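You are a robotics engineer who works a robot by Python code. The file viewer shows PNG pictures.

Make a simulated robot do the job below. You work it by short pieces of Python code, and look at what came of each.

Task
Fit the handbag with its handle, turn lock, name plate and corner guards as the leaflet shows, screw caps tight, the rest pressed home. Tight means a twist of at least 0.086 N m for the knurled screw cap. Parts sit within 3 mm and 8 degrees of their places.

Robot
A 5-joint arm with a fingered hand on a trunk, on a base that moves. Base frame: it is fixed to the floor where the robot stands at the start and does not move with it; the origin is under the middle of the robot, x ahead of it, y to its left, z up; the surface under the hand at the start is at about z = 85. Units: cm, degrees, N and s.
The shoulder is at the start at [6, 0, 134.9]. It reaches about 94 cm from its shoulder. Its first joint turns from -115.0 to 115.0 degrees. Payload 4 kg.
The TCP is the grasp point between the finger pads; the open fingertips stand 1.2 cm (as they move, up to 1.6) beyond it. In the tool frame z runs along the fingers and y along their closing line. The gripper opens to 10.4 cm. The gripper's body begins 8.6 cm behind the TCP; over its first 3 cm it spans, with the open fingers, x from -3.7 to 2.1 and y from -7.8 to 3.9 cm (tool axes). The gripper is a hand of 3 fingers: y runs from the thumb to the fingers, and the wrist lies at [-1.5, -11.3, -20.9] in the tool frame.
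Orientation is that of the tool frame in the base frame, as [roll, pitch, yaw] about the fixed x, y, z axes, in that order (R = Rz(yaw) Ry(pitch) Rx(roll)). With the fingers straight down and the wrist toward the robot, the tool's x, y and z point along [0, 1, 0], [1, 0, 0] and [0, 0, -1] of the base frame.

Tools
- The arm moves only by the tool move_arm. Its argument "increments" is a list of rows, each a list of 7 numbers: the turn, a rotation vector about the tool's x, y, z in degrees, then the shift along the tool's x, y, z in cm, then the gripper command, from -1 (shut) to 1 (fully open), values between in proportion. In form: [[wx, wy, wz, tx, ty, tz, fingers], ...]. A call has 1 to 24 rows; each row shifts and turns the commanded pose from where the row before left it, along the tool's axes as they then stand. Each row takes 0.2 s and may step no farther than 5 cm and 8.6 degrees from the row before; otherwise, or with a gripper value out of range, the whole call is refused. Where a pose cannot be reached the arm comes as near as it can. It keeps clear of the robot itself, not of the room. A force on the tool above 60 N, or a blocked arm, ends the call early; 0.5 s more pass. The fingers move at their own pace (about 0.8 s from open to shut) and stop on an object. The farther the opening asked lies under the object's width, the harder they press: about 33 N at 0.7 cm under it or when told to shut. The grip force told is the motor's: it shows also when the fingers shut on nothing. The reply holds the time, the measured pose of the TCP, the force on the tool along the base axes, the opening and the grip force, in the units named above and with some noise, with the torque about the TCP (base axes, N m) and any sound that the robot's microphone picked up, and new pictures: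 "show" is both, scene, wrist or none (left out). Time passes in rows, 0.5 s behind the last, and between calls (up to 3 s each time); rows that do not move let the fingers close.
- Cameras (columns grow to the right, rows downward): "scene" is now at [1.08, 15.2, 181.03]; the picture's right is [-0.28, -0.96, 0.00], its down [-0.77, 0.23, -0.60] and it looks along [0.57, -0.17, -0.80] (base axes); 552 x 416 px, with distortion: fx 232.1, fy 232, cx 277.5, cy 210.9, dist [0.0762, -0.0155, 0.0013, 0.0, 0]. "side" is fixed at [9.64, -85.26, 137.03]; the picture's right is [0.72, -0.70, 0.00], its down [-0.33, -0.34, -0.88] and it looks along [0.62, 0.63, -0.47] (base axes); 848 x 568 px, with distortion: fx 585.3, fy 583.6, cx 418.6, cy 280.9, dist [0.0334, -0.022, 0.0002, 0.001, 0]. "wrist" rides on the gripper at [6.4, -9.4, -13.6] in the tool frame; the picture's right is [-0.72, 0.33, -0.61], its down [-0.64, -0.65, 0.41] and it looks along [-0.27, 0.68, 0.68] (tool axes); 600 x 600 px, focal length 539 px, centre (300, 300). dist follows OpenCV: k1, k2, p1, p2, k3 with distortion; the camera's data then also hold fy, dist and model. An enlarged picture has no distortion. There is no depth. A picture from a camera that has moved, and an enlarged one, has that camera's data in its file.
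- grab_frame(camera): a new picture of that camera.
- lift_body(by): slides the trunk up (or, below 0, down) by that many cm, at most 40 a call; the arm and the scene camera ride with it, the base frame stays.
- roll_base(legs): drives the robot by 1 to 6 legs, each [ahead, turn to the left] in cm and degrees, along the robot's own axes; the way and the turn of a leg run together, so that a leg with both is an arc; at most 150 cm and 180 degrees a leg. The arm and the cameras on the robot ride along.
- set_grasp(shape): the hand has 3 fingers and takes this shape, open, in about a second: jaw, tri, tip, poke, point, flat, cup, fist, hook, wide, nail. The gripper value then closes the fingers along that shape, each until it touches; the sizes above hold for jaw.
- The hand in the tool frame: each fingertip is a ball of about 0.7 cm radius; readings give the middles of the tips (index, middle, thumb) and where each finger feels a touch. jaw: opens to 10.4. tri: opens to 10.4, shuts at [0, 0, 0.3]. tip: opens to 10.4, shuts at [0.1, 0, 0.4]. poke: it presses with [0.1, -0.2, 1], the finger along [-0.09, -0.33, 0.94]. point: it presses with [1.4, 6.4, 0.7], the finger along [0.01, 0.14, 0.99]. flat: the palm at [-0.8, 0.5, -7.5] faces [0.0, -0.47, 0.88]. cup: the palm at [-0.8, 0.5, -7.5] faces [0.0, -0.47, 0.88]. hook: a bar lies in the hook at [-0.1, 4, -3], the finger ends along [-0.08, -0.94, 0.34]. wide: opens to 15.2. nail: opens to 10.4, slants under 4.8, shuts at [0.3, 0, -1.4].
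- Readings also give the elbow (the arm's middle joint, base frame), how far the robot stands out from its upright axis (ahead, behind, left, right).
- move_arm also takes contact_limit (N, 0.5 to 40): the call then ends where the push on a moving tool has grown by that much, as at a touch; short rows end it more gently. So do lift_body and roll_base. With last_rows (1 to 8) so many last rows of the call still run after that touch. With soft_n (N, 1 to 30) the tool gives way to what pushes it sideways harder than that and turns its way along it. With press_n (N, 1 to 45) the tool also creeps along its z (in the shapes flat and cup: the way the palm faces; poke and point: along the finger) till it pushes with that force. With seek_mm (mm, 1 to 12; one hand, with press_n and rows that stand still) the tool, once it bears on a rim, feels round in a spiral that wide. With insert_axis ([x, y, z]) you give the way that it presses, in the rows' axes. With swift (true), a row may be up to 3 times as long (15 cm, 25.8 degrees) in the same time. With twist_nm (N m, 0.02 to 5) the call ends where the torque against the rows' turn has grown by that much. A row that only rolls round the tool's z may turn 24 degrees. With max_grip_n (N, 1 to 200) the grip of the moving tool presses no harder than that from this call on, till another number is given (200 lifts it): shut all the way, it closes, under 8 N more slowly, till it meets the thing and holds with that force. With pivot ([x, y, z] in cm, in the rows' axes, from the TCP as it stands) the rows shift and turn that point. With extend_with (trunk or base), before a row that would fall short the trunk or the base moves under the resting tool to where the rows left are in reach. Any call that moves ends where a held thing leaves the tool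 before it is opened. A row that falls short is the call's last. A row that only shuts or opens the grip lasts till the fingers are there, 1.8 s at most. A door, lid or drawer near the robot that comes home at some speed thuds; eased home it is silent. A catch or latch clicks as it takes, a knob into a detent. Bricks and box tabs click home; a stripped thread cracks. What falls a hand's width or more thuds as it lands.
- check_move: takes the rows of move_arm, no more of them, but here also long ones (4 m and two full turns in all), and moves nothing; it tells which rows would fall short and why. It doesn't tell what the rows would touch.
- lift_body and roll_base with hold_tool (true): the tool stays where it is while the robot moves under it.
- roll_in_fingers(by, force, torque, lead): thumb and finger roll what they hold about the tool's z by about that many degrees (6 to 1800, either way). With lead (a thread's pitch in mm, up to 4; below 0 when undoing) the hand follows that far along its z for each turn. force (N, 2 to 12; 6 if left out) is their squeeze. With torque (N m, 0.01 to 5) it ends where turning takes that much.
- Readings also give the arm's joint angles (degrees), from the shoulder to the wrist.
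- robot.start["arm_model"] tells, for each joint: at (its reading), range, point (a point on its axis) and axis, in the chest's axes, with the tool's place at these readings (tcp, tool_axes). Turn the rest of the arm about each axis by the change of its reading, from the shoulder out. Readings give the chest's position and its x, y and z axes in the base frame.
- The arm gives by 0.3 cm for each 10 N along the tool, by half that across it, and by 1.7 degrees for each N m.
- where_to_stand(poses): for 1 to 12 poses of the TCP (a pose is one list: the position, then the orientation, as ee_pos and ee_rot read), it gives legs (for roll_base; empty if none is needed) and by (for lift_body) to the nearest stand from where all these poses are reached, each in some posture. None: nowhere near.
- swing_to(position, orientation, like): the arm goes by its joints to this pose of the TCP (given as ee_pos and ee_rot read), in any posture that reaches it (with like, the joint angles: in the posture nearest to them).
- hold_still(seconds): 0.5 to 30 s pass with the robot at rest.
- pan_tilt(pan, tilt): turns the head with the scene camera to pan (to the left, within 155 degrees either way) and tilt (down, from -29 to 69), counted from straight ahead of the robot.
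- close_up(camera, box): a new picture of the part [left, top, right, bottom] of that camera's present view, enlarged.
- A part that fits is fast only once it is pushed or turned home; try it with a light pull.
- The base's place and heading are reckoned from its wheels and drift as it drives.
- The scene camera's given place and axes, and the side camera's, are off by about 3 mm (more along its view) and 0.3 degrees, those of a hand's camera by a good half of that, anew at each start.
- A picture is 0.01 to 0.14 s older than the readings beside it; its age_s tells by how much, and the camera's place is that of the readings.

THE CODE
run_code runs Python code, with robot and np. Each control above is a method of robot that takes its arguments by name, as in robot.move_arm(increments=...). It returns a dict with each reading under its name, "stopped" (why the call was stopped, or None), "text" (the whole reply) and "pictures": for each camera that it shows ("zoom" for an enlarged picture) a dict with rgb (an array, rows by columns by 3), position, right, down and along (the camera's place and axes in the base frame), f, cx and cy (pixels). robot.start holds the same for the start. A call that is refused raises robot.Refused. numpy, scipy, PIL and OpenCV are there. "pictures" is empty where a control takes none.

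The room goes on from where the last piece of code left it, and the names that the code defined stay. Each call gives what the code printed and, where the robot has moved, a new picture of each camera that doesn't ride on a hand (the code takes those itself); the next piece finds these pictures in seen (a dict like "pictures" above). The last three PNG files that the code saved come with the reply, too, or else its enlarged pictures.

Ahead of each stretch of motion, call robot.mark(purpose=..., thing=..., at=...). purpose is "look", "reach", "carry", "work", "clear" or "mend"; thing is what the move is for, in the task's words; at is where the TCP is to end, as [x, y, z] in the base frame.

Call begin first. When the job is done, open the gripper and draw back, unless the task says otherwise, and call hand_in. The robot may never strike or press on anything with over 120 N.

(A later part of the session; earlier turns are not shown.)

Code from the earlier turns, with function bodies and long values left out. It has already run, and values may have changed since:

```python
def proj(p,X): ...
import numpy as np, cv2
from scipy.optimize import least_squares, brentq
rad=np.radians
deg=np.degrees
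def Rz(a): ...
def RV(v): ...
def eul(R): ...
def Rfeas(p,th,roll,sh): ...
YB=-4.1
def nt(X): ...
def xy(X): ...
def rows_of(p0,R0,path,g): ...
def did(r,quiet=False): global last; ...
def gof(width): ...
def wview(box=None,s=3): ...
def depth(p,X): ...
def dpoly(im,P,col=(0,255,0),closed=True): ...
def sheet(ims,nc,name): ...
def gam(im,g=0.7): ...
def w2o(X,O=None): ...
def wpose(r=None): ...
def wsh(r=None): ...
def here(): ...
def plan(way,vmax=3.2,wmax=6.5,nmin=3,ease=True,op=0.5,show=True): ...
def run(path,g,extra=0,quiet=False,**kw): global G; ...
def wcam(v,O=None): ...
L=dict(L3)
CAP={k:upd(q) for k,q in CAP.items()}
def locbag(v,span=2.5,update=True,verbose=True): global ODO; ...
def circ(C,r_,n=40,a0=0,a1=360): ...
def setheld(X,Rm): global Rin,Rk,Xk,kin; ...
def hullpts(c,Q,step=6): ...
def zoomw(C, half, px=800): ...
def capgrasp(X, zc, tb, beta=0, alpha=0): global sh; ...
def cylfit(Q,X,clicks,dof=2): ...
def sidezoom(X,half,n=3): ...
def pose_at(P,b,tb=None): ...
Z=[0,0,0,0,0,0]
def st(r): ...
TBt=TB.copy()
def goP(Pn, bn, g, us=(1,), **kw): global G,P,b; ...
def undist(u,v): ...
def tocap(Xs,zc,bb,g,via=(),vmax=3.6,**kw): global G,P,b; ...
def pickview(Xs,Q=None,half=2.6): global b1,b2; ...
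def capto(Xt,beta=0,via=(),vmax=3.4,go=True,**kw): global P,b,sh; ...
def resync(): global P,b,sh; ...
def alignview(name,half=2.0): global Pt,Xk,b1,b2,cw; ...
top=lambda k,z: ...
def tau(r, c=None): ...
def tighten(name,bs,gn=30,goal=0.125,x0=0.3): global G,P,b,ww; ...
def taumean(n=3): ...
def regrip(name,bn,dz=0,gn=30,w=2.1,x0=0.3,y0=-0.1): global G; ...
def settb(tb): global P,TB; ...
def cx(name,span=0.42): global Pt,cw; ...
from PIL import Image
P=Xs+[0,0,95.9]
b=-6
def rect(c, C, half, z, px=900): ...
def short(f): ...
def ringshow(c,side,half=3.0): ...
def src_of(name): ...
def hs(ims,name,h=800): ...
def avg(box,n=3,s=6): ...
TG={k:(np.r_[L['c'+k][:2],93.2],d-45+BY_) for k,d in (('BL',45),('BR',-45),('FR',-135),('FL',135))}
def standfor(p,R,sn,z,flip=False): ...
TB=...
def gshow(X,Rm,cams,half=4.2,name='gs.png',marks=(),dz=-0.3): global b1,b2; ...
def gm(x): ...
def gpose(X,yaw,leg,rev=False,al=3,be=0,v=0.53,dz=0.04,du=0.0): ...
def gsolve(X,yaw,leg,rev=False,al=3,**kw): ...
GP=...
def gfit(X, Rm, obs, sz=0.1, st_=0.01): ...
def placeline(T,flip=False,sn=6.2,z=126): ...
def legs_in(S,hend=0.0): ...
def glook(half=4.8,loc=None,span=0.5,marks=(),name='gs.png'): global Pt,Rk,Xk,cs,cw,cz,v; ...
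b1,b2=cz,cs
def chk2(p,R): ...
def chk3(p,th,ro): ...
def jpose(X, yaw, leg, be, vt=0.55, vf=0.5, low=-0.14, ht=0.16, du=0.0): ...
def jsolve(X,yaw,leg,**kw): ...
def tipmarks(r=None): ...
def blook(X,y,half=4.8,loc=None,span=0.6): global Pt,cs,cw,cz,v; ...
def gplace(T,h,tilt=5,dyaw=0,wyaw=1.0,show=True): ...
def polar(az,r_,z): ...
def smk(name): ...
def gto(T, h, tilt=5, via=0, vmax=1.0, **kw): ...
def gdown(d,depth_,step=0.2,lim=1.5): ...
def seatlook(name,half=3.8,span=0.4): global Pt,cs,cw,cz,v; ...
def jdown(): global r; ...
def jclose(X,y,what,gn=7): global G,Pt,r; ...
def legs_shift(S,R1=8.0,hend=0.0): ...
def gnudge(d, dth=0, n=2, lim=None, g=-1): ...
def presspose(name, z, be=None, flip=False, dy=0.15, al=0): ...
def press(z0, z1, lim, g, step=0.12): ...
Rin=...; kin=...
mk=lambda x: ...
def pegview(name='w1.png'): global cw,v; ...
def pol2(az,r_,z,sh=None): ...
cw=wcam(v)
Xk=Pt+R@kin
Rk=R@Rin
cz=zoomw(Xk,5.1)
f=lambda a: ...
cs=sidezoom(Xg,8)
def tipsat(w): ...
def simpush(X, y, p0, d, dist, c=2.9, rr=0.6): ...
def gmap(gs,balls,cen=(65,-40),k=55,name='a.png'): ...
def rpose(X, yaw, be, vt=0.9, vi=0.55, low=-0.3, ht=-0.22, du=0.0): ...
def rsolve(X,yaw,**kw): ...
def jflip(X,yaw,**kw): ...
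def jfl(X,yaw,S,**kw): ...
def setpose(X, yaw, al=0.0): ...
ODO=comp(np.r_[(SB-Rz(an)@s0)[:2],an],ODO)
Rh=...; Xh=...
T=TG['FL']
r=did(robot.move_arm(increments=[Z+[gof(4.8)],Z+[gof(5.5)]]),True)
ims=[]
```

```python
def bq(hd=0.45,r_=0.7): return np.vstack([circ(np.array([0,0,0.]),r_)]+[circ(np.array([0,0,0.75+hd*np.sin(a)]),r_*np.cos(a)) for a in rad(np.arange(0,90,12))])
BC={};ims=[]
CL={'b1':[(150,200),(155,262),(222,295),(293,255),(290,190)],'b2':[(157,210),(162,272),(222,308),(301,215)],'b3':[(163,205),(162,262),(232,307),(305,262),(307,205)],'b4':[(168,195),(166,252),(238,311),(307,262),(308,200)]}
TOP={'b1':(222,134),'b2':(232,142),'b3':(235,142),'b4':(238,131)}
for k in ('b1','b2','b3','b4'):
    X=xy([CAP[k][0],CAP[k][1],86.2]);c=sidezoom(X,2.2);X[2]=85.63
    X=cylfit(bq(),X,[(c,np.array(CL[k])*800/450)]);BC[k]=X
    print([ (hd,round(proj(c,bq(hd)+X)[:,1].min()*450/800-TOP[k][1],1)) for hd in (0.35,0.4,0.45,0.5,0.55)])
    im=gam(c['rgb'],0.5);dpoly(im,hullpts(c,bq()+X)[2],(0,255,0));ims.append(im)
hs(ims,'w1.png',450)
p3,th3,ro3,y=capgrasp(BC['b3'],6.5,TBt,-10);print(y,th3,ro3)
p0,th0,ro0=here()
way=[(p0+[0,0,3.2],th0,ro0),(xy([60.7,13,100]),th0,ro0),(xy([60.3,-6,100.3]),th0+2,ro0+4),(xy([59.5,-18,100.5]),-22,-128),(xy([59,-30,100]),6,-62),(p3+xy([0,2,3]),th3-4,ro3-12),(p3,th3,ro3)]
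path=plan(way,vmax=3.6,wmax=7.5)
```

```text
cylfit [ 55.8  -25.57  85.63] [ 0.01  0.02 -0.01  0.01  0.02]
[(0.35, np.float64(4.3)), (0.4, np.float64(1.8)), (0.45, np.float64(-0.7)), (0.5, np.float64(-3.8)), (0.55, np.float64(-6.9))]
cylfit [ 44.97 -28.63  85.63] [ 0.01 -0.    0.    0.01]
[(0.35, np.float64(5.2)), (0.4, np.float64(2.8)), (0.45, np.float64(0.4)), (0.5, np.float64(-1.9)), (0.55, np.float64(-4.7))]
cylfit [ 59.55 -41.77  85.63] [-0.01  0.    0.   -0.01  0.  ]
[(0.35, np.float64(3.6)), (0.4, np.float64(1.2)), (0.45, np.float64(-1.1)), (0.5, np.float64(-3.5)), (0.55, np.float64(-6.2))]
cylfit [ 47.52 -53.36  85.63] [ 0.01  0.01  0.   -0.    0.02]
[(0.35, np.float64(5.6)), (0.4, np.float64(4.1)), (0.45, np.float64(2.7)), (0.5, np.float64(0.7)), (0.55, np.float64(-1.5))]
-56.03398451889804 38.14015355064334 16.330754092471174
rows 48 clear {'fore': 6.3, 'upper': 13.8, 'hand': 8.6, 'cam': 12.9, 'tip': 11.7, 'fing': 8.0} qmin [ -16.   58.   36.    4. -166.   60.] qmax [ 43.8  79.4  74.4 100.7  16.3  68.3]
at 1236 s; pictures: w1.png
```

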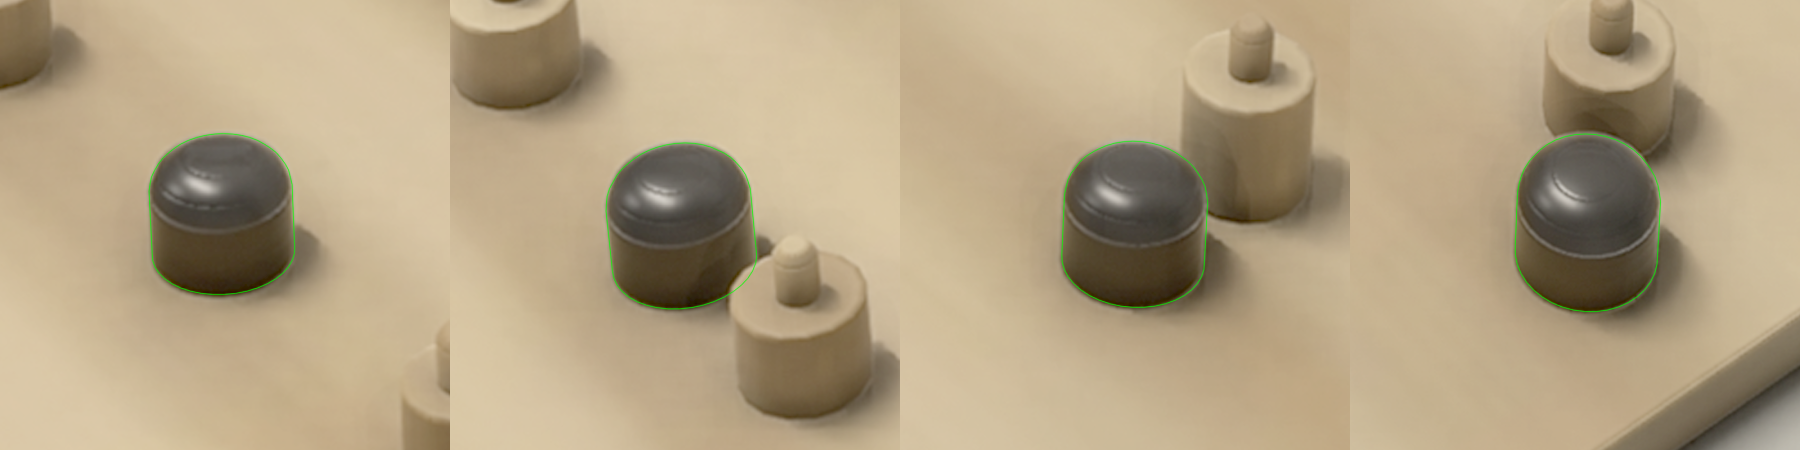

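```python
BQ=bq();TB=TBt.copy()
p3,th3,ro3,y=capgrasp(BC['b3'],5.5,TBt,-10)
way=[(p0+[0,0,3.2],th0,ro0),(xy([60.7,13,100]),th0,ro0),(xy([60.3,-6,100.3]),th0+2,ro0+4),(xy([59.5,-18,100.5]),-22,-128),(xy([59,-30,99.5]),6,-62),(p3+xy([0,2,3]),th3-4,ro3-12),(p3,th3,ro3)]
path=plan(way,vmax=3.8,wmax=7.8)
robot.mark(purpose='reach',thing='black cap',at=w2o(BC['b3']+[0,0,1.3]).tolist())
r=run(path,gof(5.5),quiet=True);st(r)
r=did(robot.set_grasp(shape='tip'),True);G=1;print(r['fingertips'])
r=tocap(BC['b3'],2.6,-10,gof(2.4),vmax=1.0,quiet=True,extra=1);st(r);print(r['fingertips'],r['gripper_width'])
v=wview();cw=wcam(v);pickview(BC['b3'],BQ)
```

```text
rows 48 clear {'fore': 6.3, 'upper': 13.8, 'hand': 8.6, 'cam': 12.8, 'tip': 11.7, 'fing': 8.0} qmin [ -16.   59.   36.    3. -166.   60.] qmax [ 43.8  79.4  73.9 100.7  16.3  68.3]
  nt [ 59.51 -42.02  91.72] err [ 0.02 -0.15  0.18] rot err [-0.03  0.24  0.07]
1246.6 rot [-9.7, 45.4] pos [75.99, -36.33, 91.78] F [-0.1 -0.3 -0.2] M [-0.02, 0.01, 0.01] gf 0.2 tips [0.65, 3.35, 0.42] [0.04, -3.69, 0.3] touch None None 
[[0.17, 5.78, 0.23], [-1.04, -0.4, -4.24], [0.05, -5.9, 0.19]]
closing -56.0
rows 4 clear {'fore': 16.5, 'upper': 24.5, 'hand': 21.9, 'cam': 21.6, 'tip': 34.6, 'fing': 31.2} qmin [44. 66. 71.  2. 16. 60.] qmax [43.8 69.8 72.5  3.1 16.3 61. ]
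  nt [ 59.5  -41.87  88.48] err [ 0.01 -0.   -0.15] rot err [ 0.07 -0.22 -0.31]
1249.1 rot [-10.2, 45.1] pos [75.92, -36.24, 88.56] F [-0.7 -0.5 -0.5] M [0.0, -0.02, 0.04] gf 0.4 tips [0.02, 1.89, 0.4] [0.02, -2.45, 0.31] touch None None 
[[0.02, 1.89, 0.4], [-0.93, -0.44, -4.72], [0.02, -2.45, 0.31]] 2.68
at 1249 s; pictures: scene, side, a.png
```

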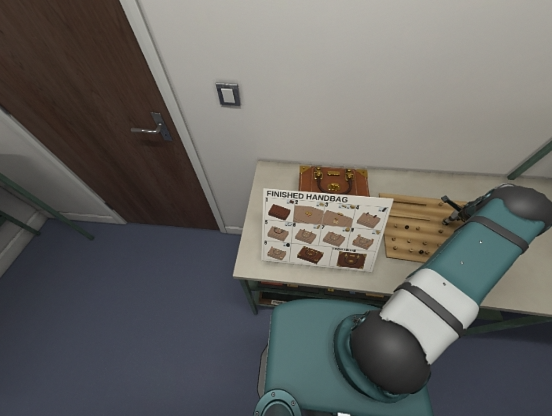

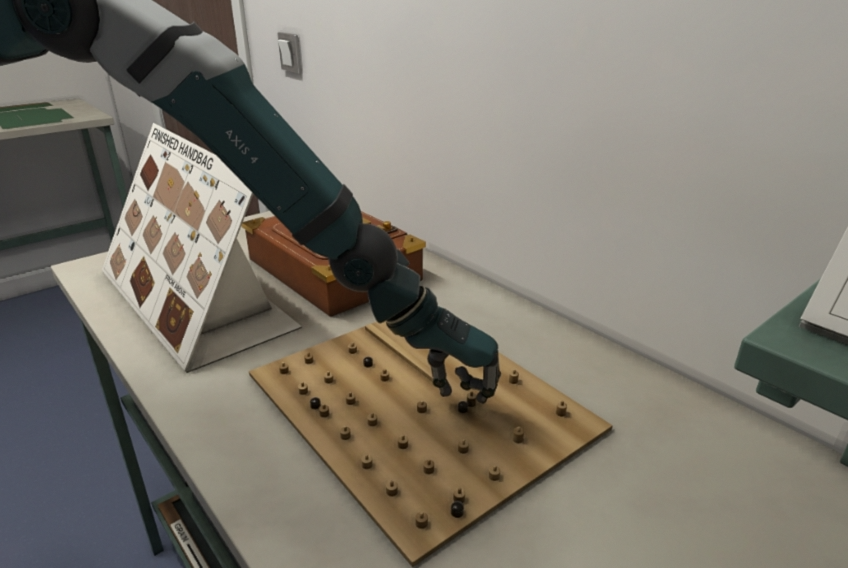

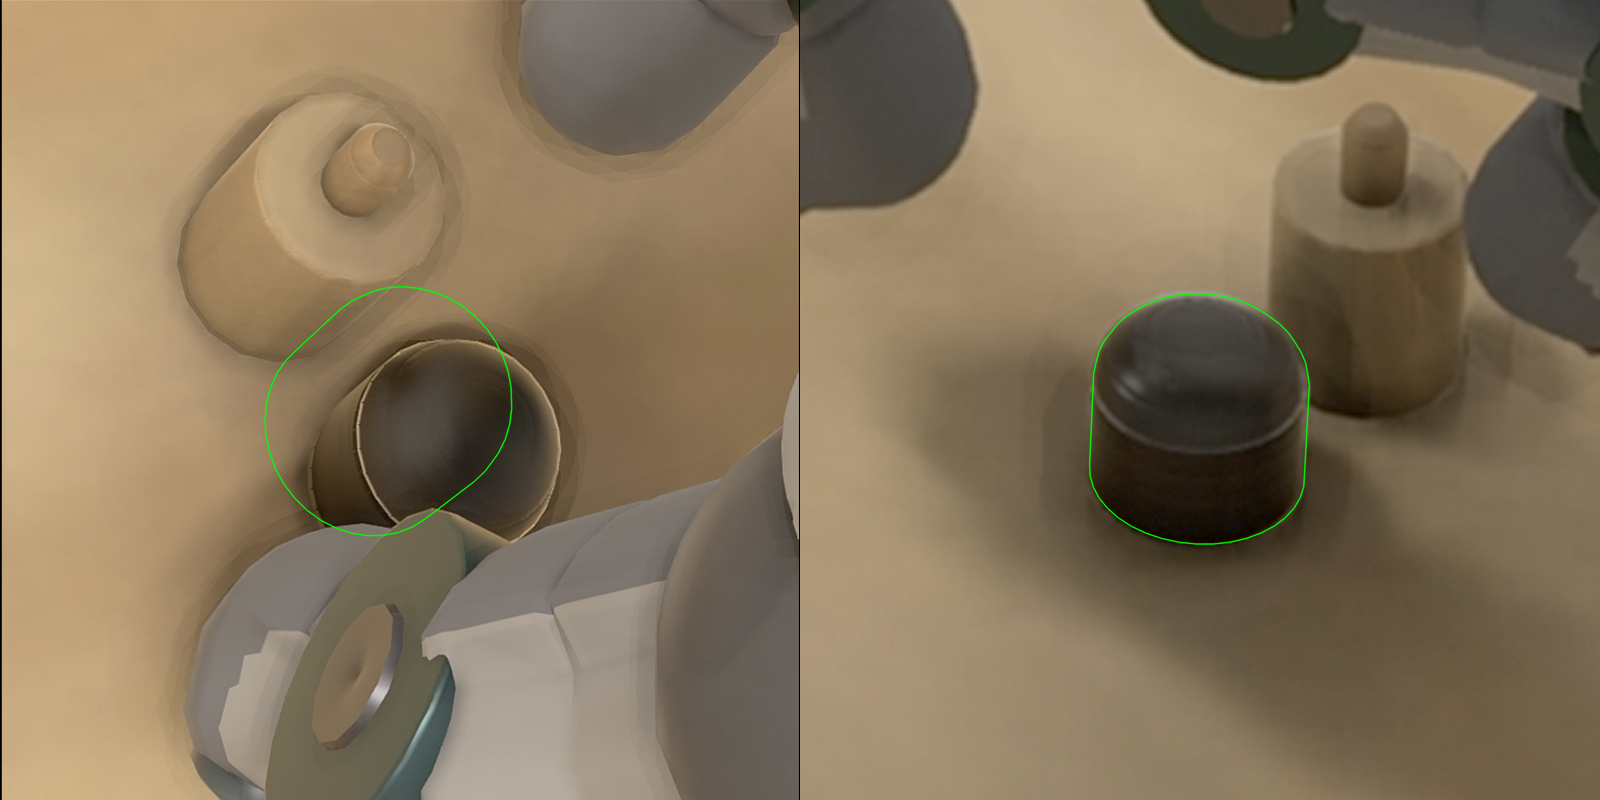

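```python
Xs=cylfit(BQ,BC['b3'],[(b1,[(310,470),(335,412),(385,362),(450,338),(520,365),(560,440),(545,505)])]);DOFF=Xs-BC['b3']
resync();print(nt(P),b)
def bdown(Xs,be,g=gof(2.4),z0=1.15,lim=1.6):
    # centre first, then down in small steps till a fingertip meets the board
    global P,b,G
    q=pose_at(P,b)[:2];zs=[(P[2]-Xs[2])*0.85+0.15*z0,(P[2]-Xs[2])*0.5+0.5*z0,z0,z0-0.13,z0-0.25,z0-0.36,z0-0.46]
    Q=[pose_at(Xs+[0,0,z],be)[:2] for z in zs]
    r=did(robot.move_arm(increments=rows_of(*q,Q,g),contact_limit=lim),True);st(r);G=g;resync();print('pinch over cap',nt(P-Xs).round(2),r['fingertips']);return r
r=bdown(Xs,-10)
v=wview();cw=wcam(v);pickview(Xs,BQ)
```

```text
cylfit [ 59.11 -41.9   85.63] [-0.01  0.02 -0.01  0.   -0.   -0.01  0.01]
[ 59.55 -41.78  88.08] -10.221992332976622
1251.1 rot [-10.1, 45.0] pos [75.57, -36.49, 87.13] F [ 0.2 -0.4  1.4] M [0.01, 0.04, -0.03] gf 0.1 tips [0.02, 1.89, 0.4] [-0.02, -2.05, 0.3] touch [None, None, [-0.59, -2.21, 1.18]] stopped in row 7: the force on the tool changed by as much as was asked; the commanded pose now lies on the row's line, as far along as the tool got 
pinch over cap [-0.01 -0.07  1.01] [[0.02, 1.89, 0.4], [-0.93, -0.44, -4.72], [-0.02, -2.05, 0.3]]
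at 1251 s; pictures: scene, side, a.png
```

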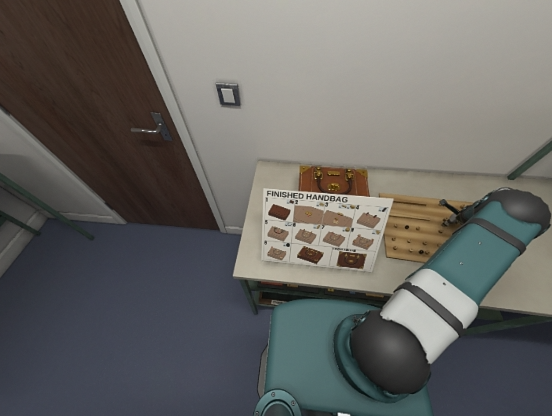

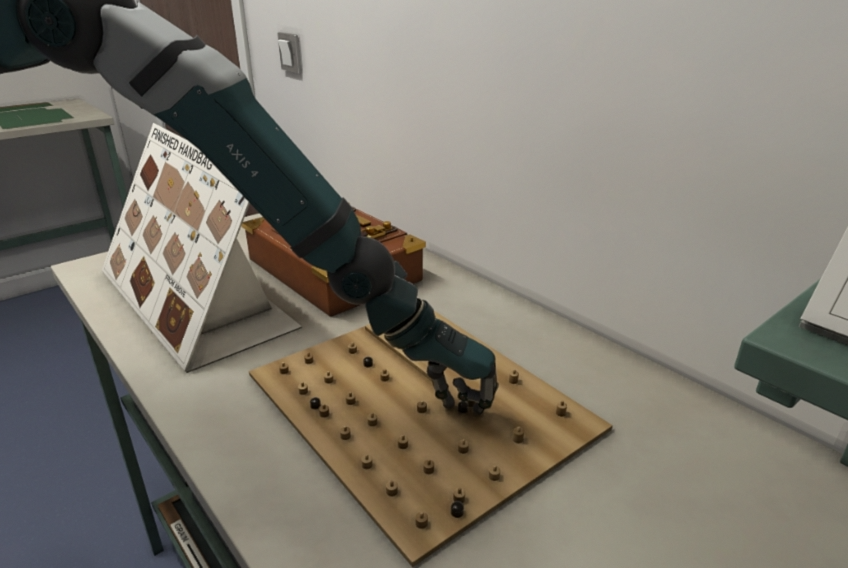

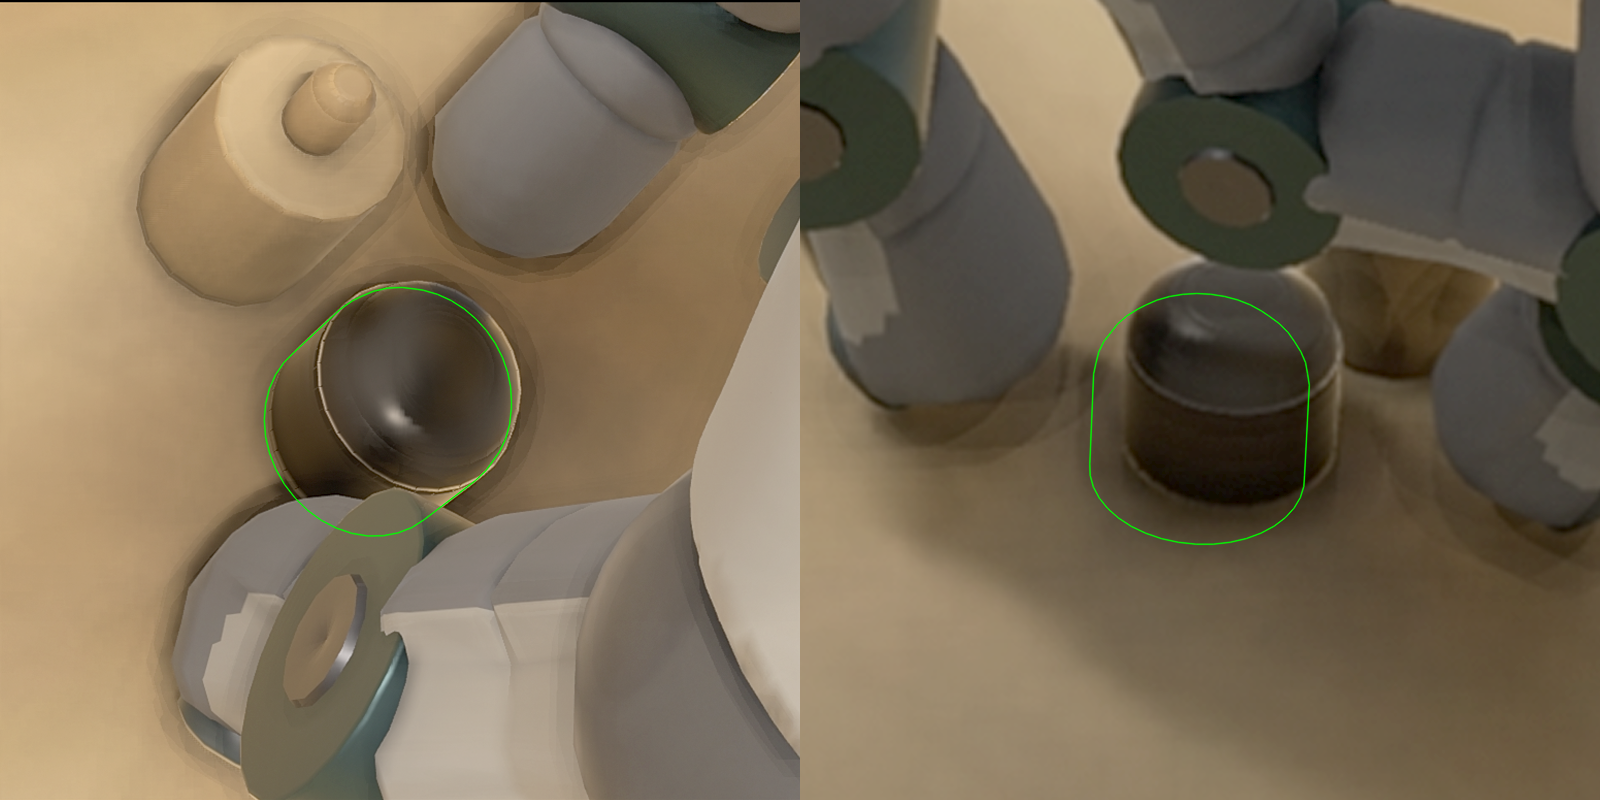

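```python
Xs=cylfit(BQ,Xs,[(b1,[(270,420),(292,360),(345,303),(410,281),(480,308),(520,385),(505,450)])])
r=did(robot.move_arm(increments=[Z+[gof(1.9)],Z+[-1]],max_grip_n=5),True);G=-1;st(r);print(r['gripper_width'],r['fingertips'])
resync();Pt=wpose()[0];setheld(Xs,np.eye(3));print(kin)
if 0.9<r['gripper_width']<1.6:
    robot.mark(purpose='carry',thing='black cap',at=w2o(np.r_[L['cBR'][:2],94.6]).tolist())
    r=goP(P+[0,0,1.3],b,-1,us=(0.2,0.6,1));print(r['gripper_width'])
v=wview();cw=wcam(v);Pt,R=wpose();Xk=Pt+R@kin;pickview(Xk,BQ)
```

```text
cylfit [ 59.12 -41.99  85.63] [-0.02  0.01 -0.01  0.   -0.01 -0.01 -0.01]
1252.2 rot [-10.1, 45.0] pos [75.57, -36.48, 87.08] F [0.1 0.  0.7] M [-0.02, 0.02, 0.01] gf 5.1 tips [0.12, 1.33, 0.3] [0.05, -1.18, 0.19] touch [[-0.02, 0.75, 0.41], None, [0.02, -0.57, 0.29]] None 
1.54 [[0.12, 1.33, 0.3], [-0.81, -0.36, -5.41], [0.05, -1.18, 0.19]]
[-0.14 -0.05  1.4 ]
1253.3 rot [-10.0, 45.0] pos [75.41, -36.53, 88.33] F [ 0.6 -0.  -0.1] M [-0.02, 0.02, 0.0] gf 5.1 tips [0.12, 1.33, 0.3] [0.05, -1.18, 0.19] touch [[0.1, 0.8, 0.43], None, [-0.08, -0.58, 0.22]] None 
1.59
at 1253 s; pictures: scene, side, a.png
```

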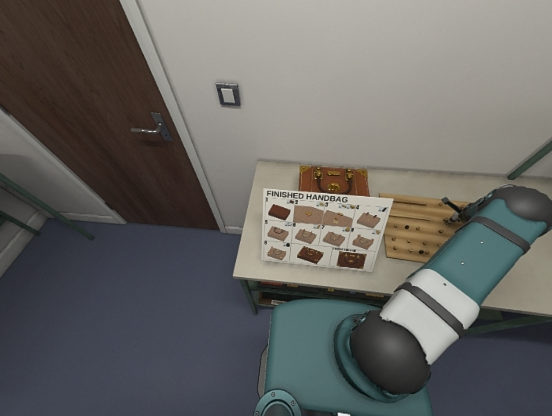

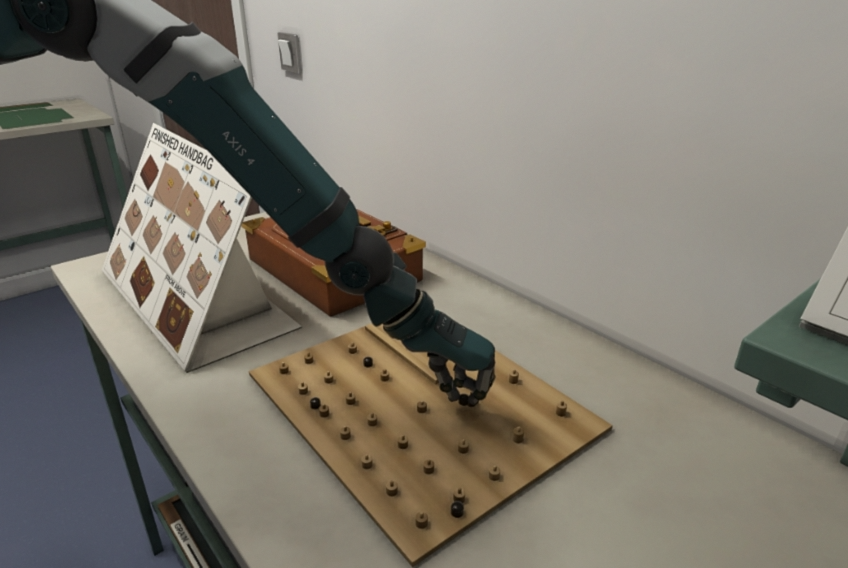

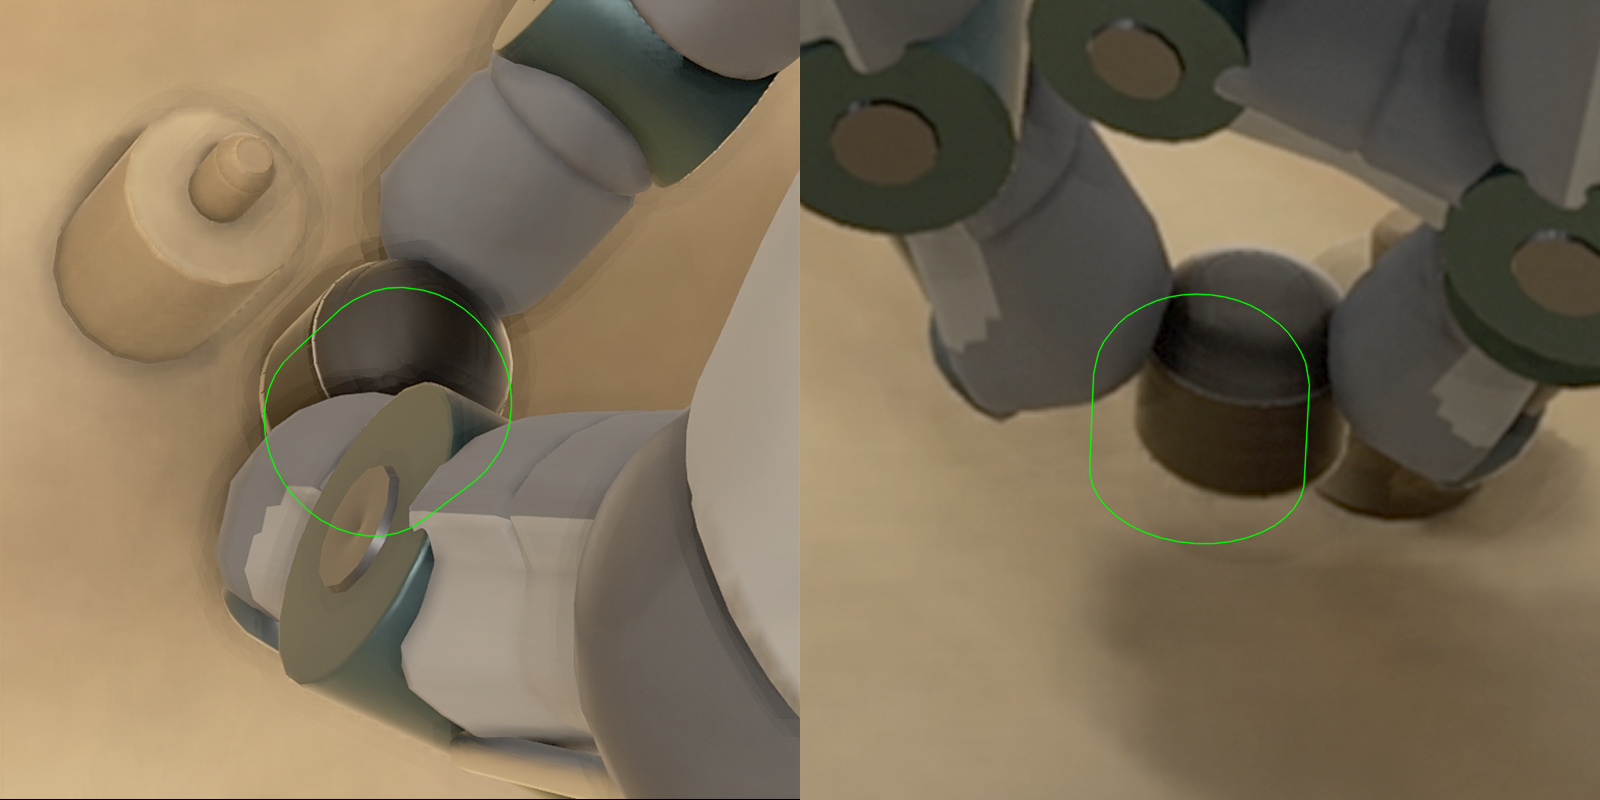

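```python
Xk=cylfit(BQ,Xk+[0,0,0.1],[(b1,[(260,390),(275,335),(335,280),(400,257),(470,282),(513,360),(503,412)])]);setheld(Xk,np.eye(3));print(kin)
SQB=np.vstack([circ(np.array([0,0,z]),0.24) for z in (93.2,93.7)]+[circ(np.array([0,0,93.88]),0.1)])
def balign(name,half=2.2,span=0.6):
    global cw,Pt,Xk,b1,b2,v
    v=wview();cw,Pt=locbag(v,span);R=wpose()[1];Xk=Pt+R@kin;S_=np.r_[L['c'+name][:2],0];print('cap',nt(Xk),'stud',nt(S_))
    b1=zoomw(Xk+[0,0,0.1],half);b2=sidezoom(Xk+[0,0,0.1],half);ims=[]
    for c in (b1,b2):
        im=gam(c['rgb'],0.55);dpoly(im,hullpts(c,BQ+Xk)[2],(0,255,0));dpoly(im,hullpts(c,SQB+S_)[2],(0,255,255));ims.append(im)
    sheet(ims,2,'a.png')
Xt=np.r_[L['cBR'][:2],94.9]
r=capto(Xt,-10,via=[(59.6,-41.5,92),(70,-24,98),(77.5,-11.5,99.3)],quiet=True);st(r);print(r['gripper_width'])
balign('BR',span=1.0)
```

```text
cylfit [ 59.19 -42.02  86.99] [-0.02 -0.02 -0.    0.01 -0.01 -0.02 -0.01]
[-0.01  0.09  1.33]
closing -25.2 D 61.8
rows 16 clear {'fore': 8.2, 'upper': 22.2, 'hand': 11.3, 'cam': 13.8, 'tip': 26.3, 'fing': 21.8} qmin [13. 57. 68.  2. 16. 58.] qmax [44.1 68.  79.7 12.3 16.4 61.8]
  nt [78.46 -8.45 96.16] err [ 0.21  0.05 -0.05] rot err [-0.25  0.34  0.43]
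1256.8 rot [-9.6, 76.5] pos [87.95, 0.3, 96.15] F [-0.6  0.6  0.1] M [0.0, -0.02, -0.04] gf 5.0 tips [0.12, 1.33, 0.3] [0.1, -1.24, 0.21] touch [[-0.04, 0.77, 0.4], None, [0.11, -0.63, 0.31]] None 
1.51
locbag n 27 of 56 rms 0.019 shift [ 0.16 -0.12 -0.  ] rot [ 0.   -0.01 -0.  ]
cap [78.78 -8.4  94.84] stud [78.42 -8.33  0.  ]
at 1257 s; pictures: scene, side, a.png
```

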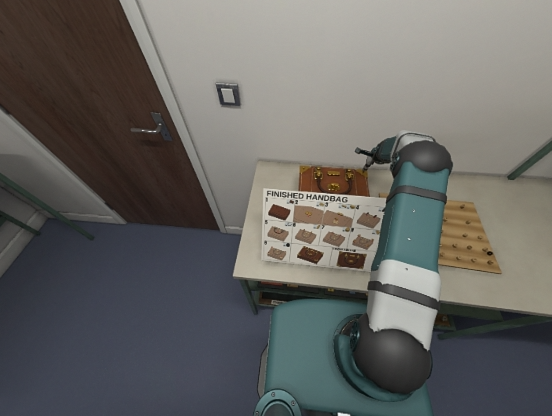

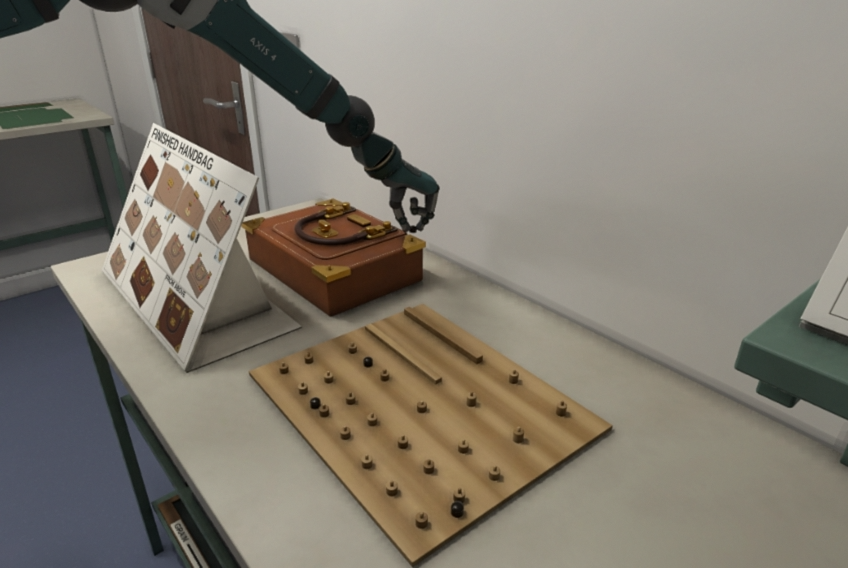

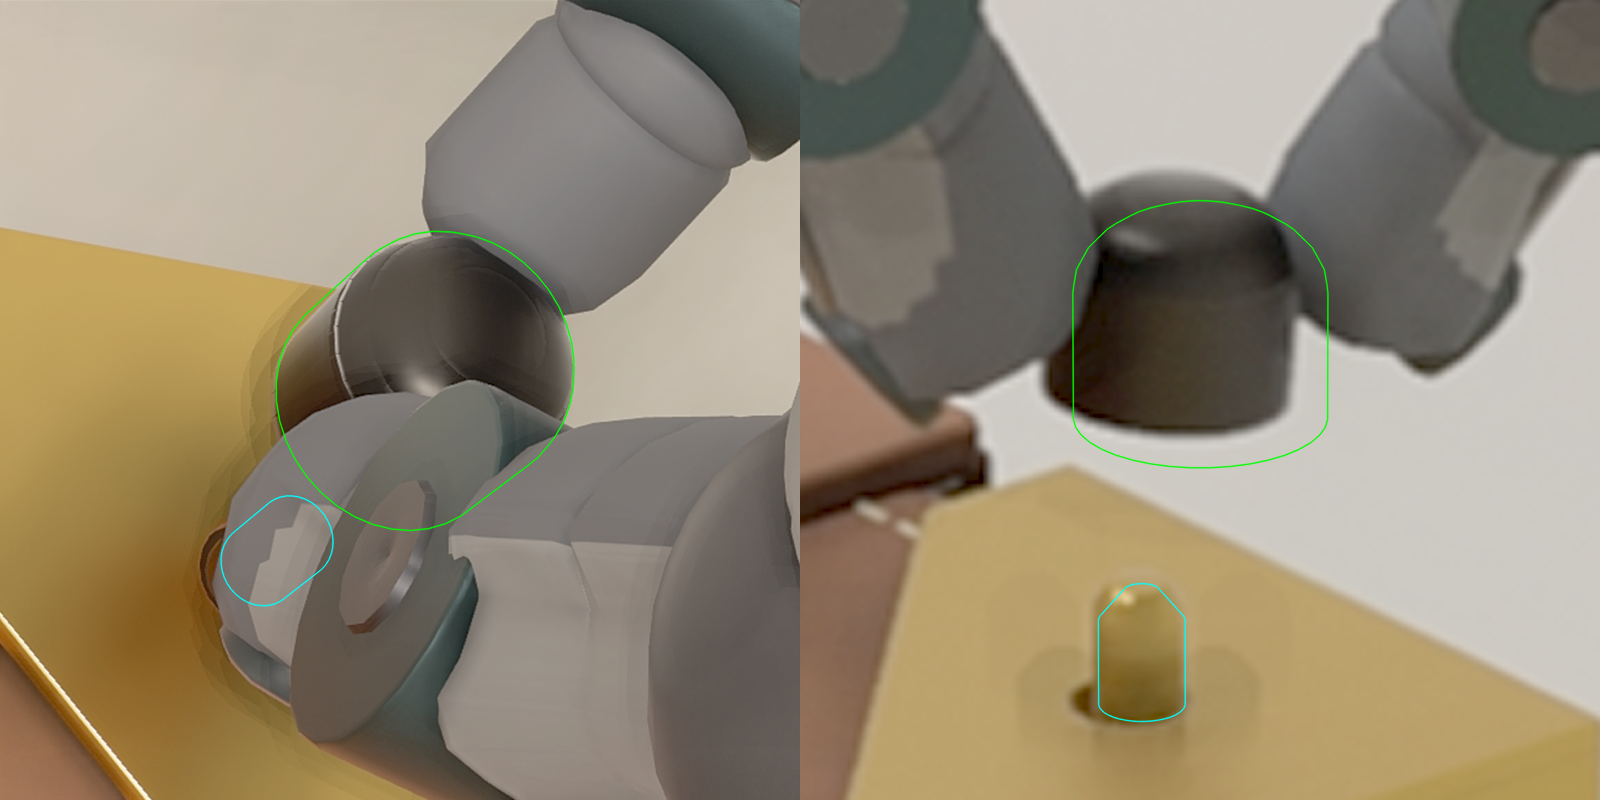

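```python
def bfit(X,clicks,sp=4.0):
    M=np.eye(3);x0=np.zeros(5)
    f=lambda x:(BQ-[0,0,0.5])@RV(np.r_[x[3:],0]).T+[0,0,0.5]+X+x[:3]
    for it in range(3):
        E=[]
        for c,B in clicks:
            B=np.array(B,float);k=c['f']/depth(c,X);A,N,_=hullpts(c,f(x0),1.0);i=np.argmin(((A[None]-B[:,None])**2).sum(2),1);E.append((c,k,B,N[i]))
        s=least_squares(lambda x:np.r_[np.concatenate([((proj(c,f(x))@N.T).max(0)-(B*N).sum(1))/k for c,k,B,N in E]),x[3:]/sp*0.015],x0,diff_step=1e-4,x_scale=[1,1,1,30,30]);x0=s.x
    M=RV(np.r_[x0[3:],0]);Xf=X+x0[:3]+[0,0,0.5]-M@[0,0,0.5]
    print('bfit',nt(Xf),'axis lean (n,t) deg',deg(nt(M[:,2]*100)[:2]/100).round(1),s.fun[:-2].round(2));return Xf,M
def bshow(X,M,name=None):
    ims=[]
    for c in (b1,b2):
        im=gam(c['rgb'],0.55);dpoly(im,hullpts(c,BQ@M.T+X)[2],(0,255,0));dpoly(im,proj(c,circ(np.array([0,0,0.75]),0.7)@M.T+X),(255,0,0))
        if name: dpoly(im,hullpts(c,SQB+np.r_[L['c'+name][:2],0])[2],(0,255,255))
        ims.append(im)
    sheet(ims,2,'a.png')
Xh,Mh=bfit(Xk,[(b1,[(274,400),(290,340),(345,277),(400,243),(574,370),(563,415)]),(b2,[(242,378),(262,410),(300,426),(370,436),(450,427),(491,395),(498,300),(380,169),(310,188),(450,190)])])
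bshow(Xh,Mh,'BR')
St=cylfit(SQB,np.r_[L['cBR'][:2],0],[(b2,[(291,630),(292,680),(383,630),(385,680)])],dof=2) if False else None
```

```text
bfit [78.63 -8.31 95.02] axis lean (n,t) deg [2.6 0.9] [ 0.01  0.   -0.01  0.01 -0.01  0.02  0.    0.01  0.   -0.01 -0.    0.02  0.01 -0.02  0.03 -0.01]
at 1257 s; pictures: a.png
```

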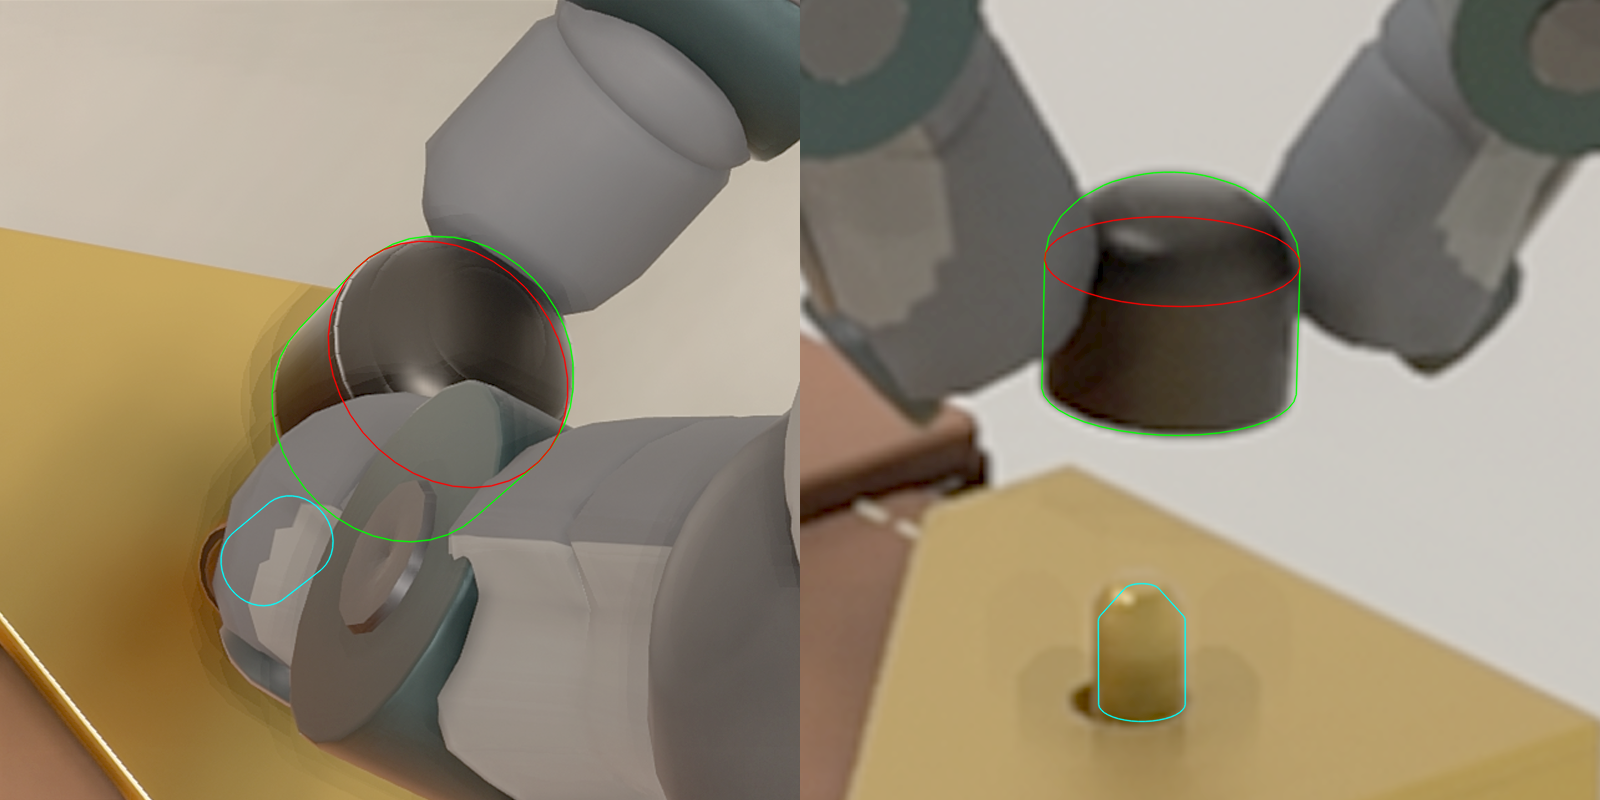

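```python
setheld(Xh,Mh);print(kin)
def bmove(d,n=3,lim=None,g=-1,lead=True):
    p0,th0,ro0=here();sh=wsh()[0]
    pts=[(q,Rfeas(q,th0,ro0,sh)) for q in [p0+d*[min(1,2*u) if lead else u,min(1,2*u) if lead else u,u] for u in np.arange(1,n+1)/n]]
    r=run(pts,g,quiet=True,**({'contact_limit':lim} if lim else {}));st(r);return r
def balign(name,half=2.2,span=0.4):
    global cw,Pt,Xk,Rk,b1,b2,v
    v=wview();cw,Pt=locbag(v,span);R=wpose()[1];Xk=Pt+R@kin;Rk=R@Rin;print('cap',nt(Xk),'off the stud',nt(Xk-L['c'+name])[:2])
    b1=zoomw(Xk+[0,0,0.1],half);b2=sidezoom(Xk+[0,0,0.1],half);bshow(Xk,Rk,name)
r=bmove(np.r_[L['cBR'][:2],94.12]-Xh+xy([-0.04,0,0]),4,2)
balign('BR')
```

```text
[ 0.04 -0.09  1.16]
  nt [78.09 -8.44 95.2 ] err [-0.28  0.14 -0.06] rot err [ 0.04  0.04 -0.01]
1258.0 rot [-9.7, 76.5] pos [87.33, 0.32, 95.24] F [-0.1  0.6 -0.5] M [0.0, 0.0, 0.02] gf 4.8 tips [0.12, 1.33, 0.3] [0.1, -1.24, 0.21] touch [[0.04, 0.79, 0.4], None, [0.16, -0.57, 0.29]] None 
locbag n 33 of 64 rms 0.024 shift [ 0.06 -0.    0.01] rot [ 0.   -0.01 -0.07]
cap [78.16 -8.18 94.08] off the stud [-0.26  0.14]
at 1258 s; pictures: scene, side, a.png
```

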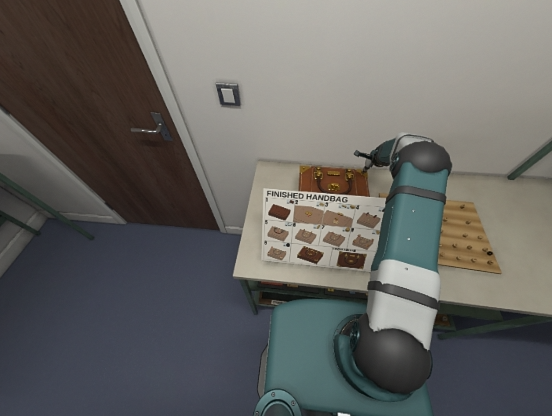

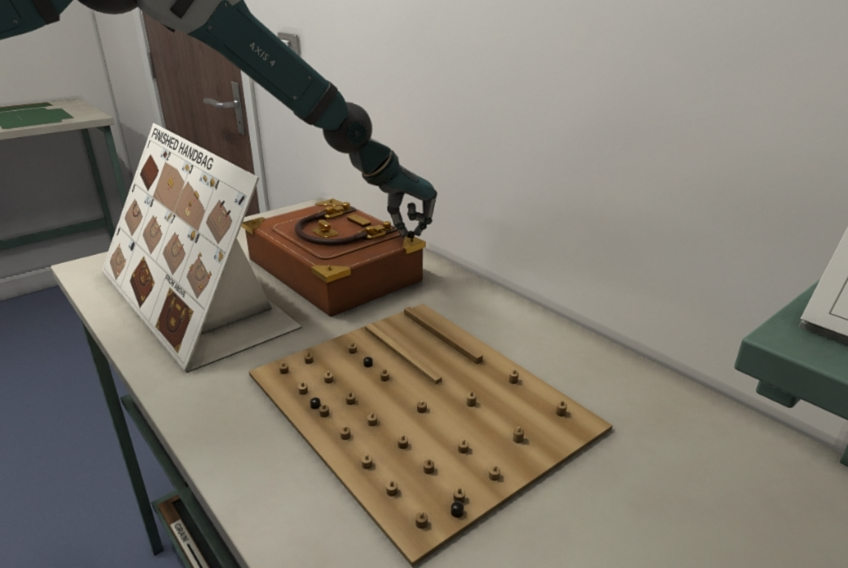

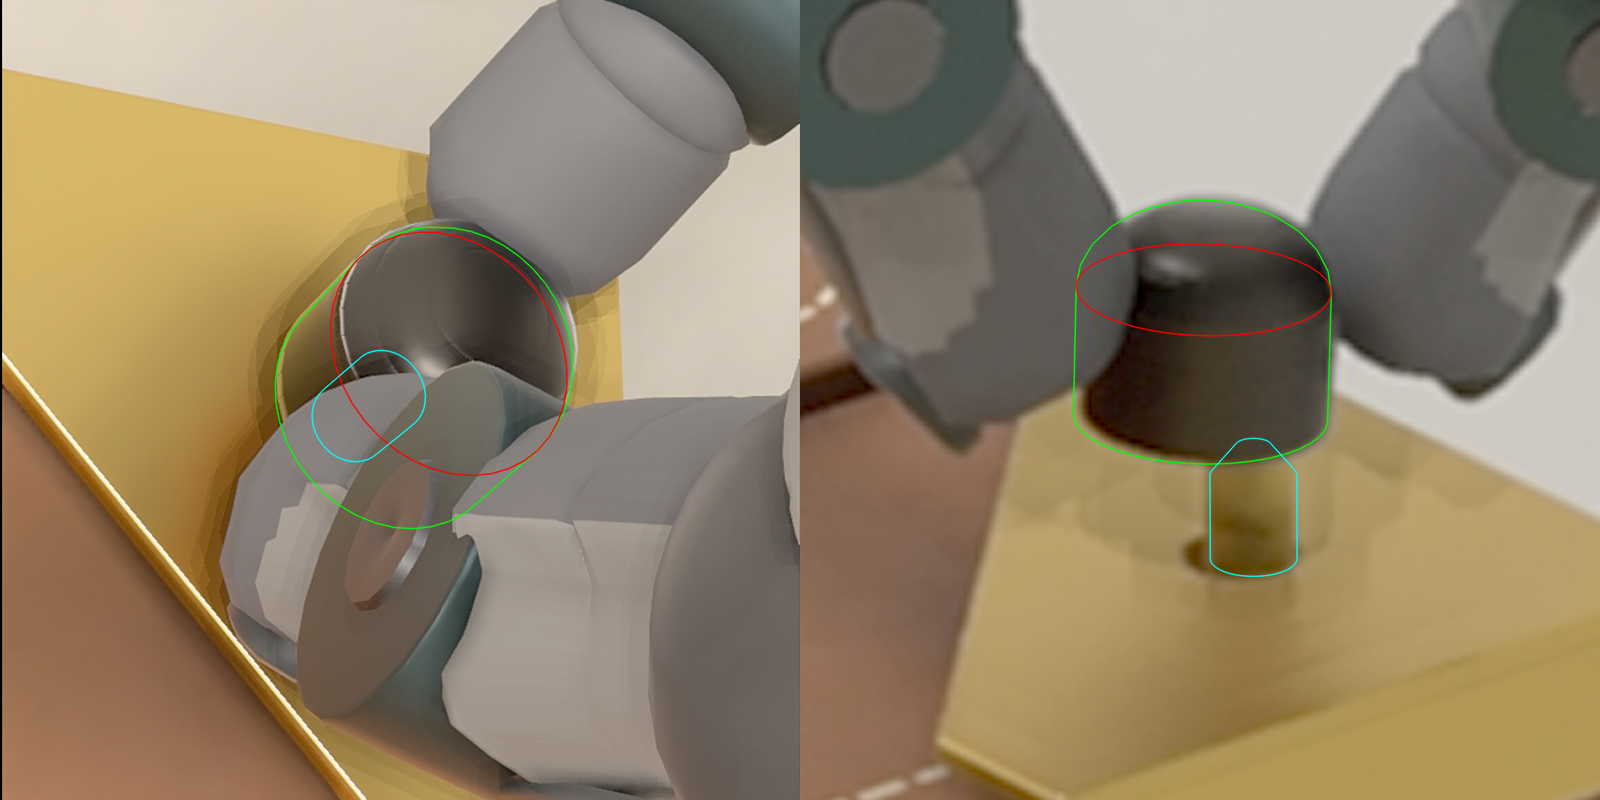

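```python
r=bmove(xy([0.23,-0.14,-0.05]),2,2,lead=False)
balign('BR')
```

```text
nt [78.42 -8.61 95.14] err [ 0.04 -0.03 -0.01] rot err [-0.02  0.01  0.  ]
1258.9 rot [-9.7, 76.5] pos [87.65, 0.22, 95.16] F [-0.3 -0.9  0.1] M [-0.01, -0.01, -0.01] gf 4.8 tips [0.12, 1.33, 0.3] [0.1, -1.24, 0.21] touch [[0.02, 0.79, 0.43], None, [0.1, -0.58, 0.34]] None 
locbag n 31 of 60 rms 0.023 shift [ 0.04 -0.    0.01] rot [ 0.   -0.01  0.1 ]
cap [78.48 -8.36 94.02] off the stud [ 0.06 -0.03]
at 1259 s; pictures: scene, side, a.png
```

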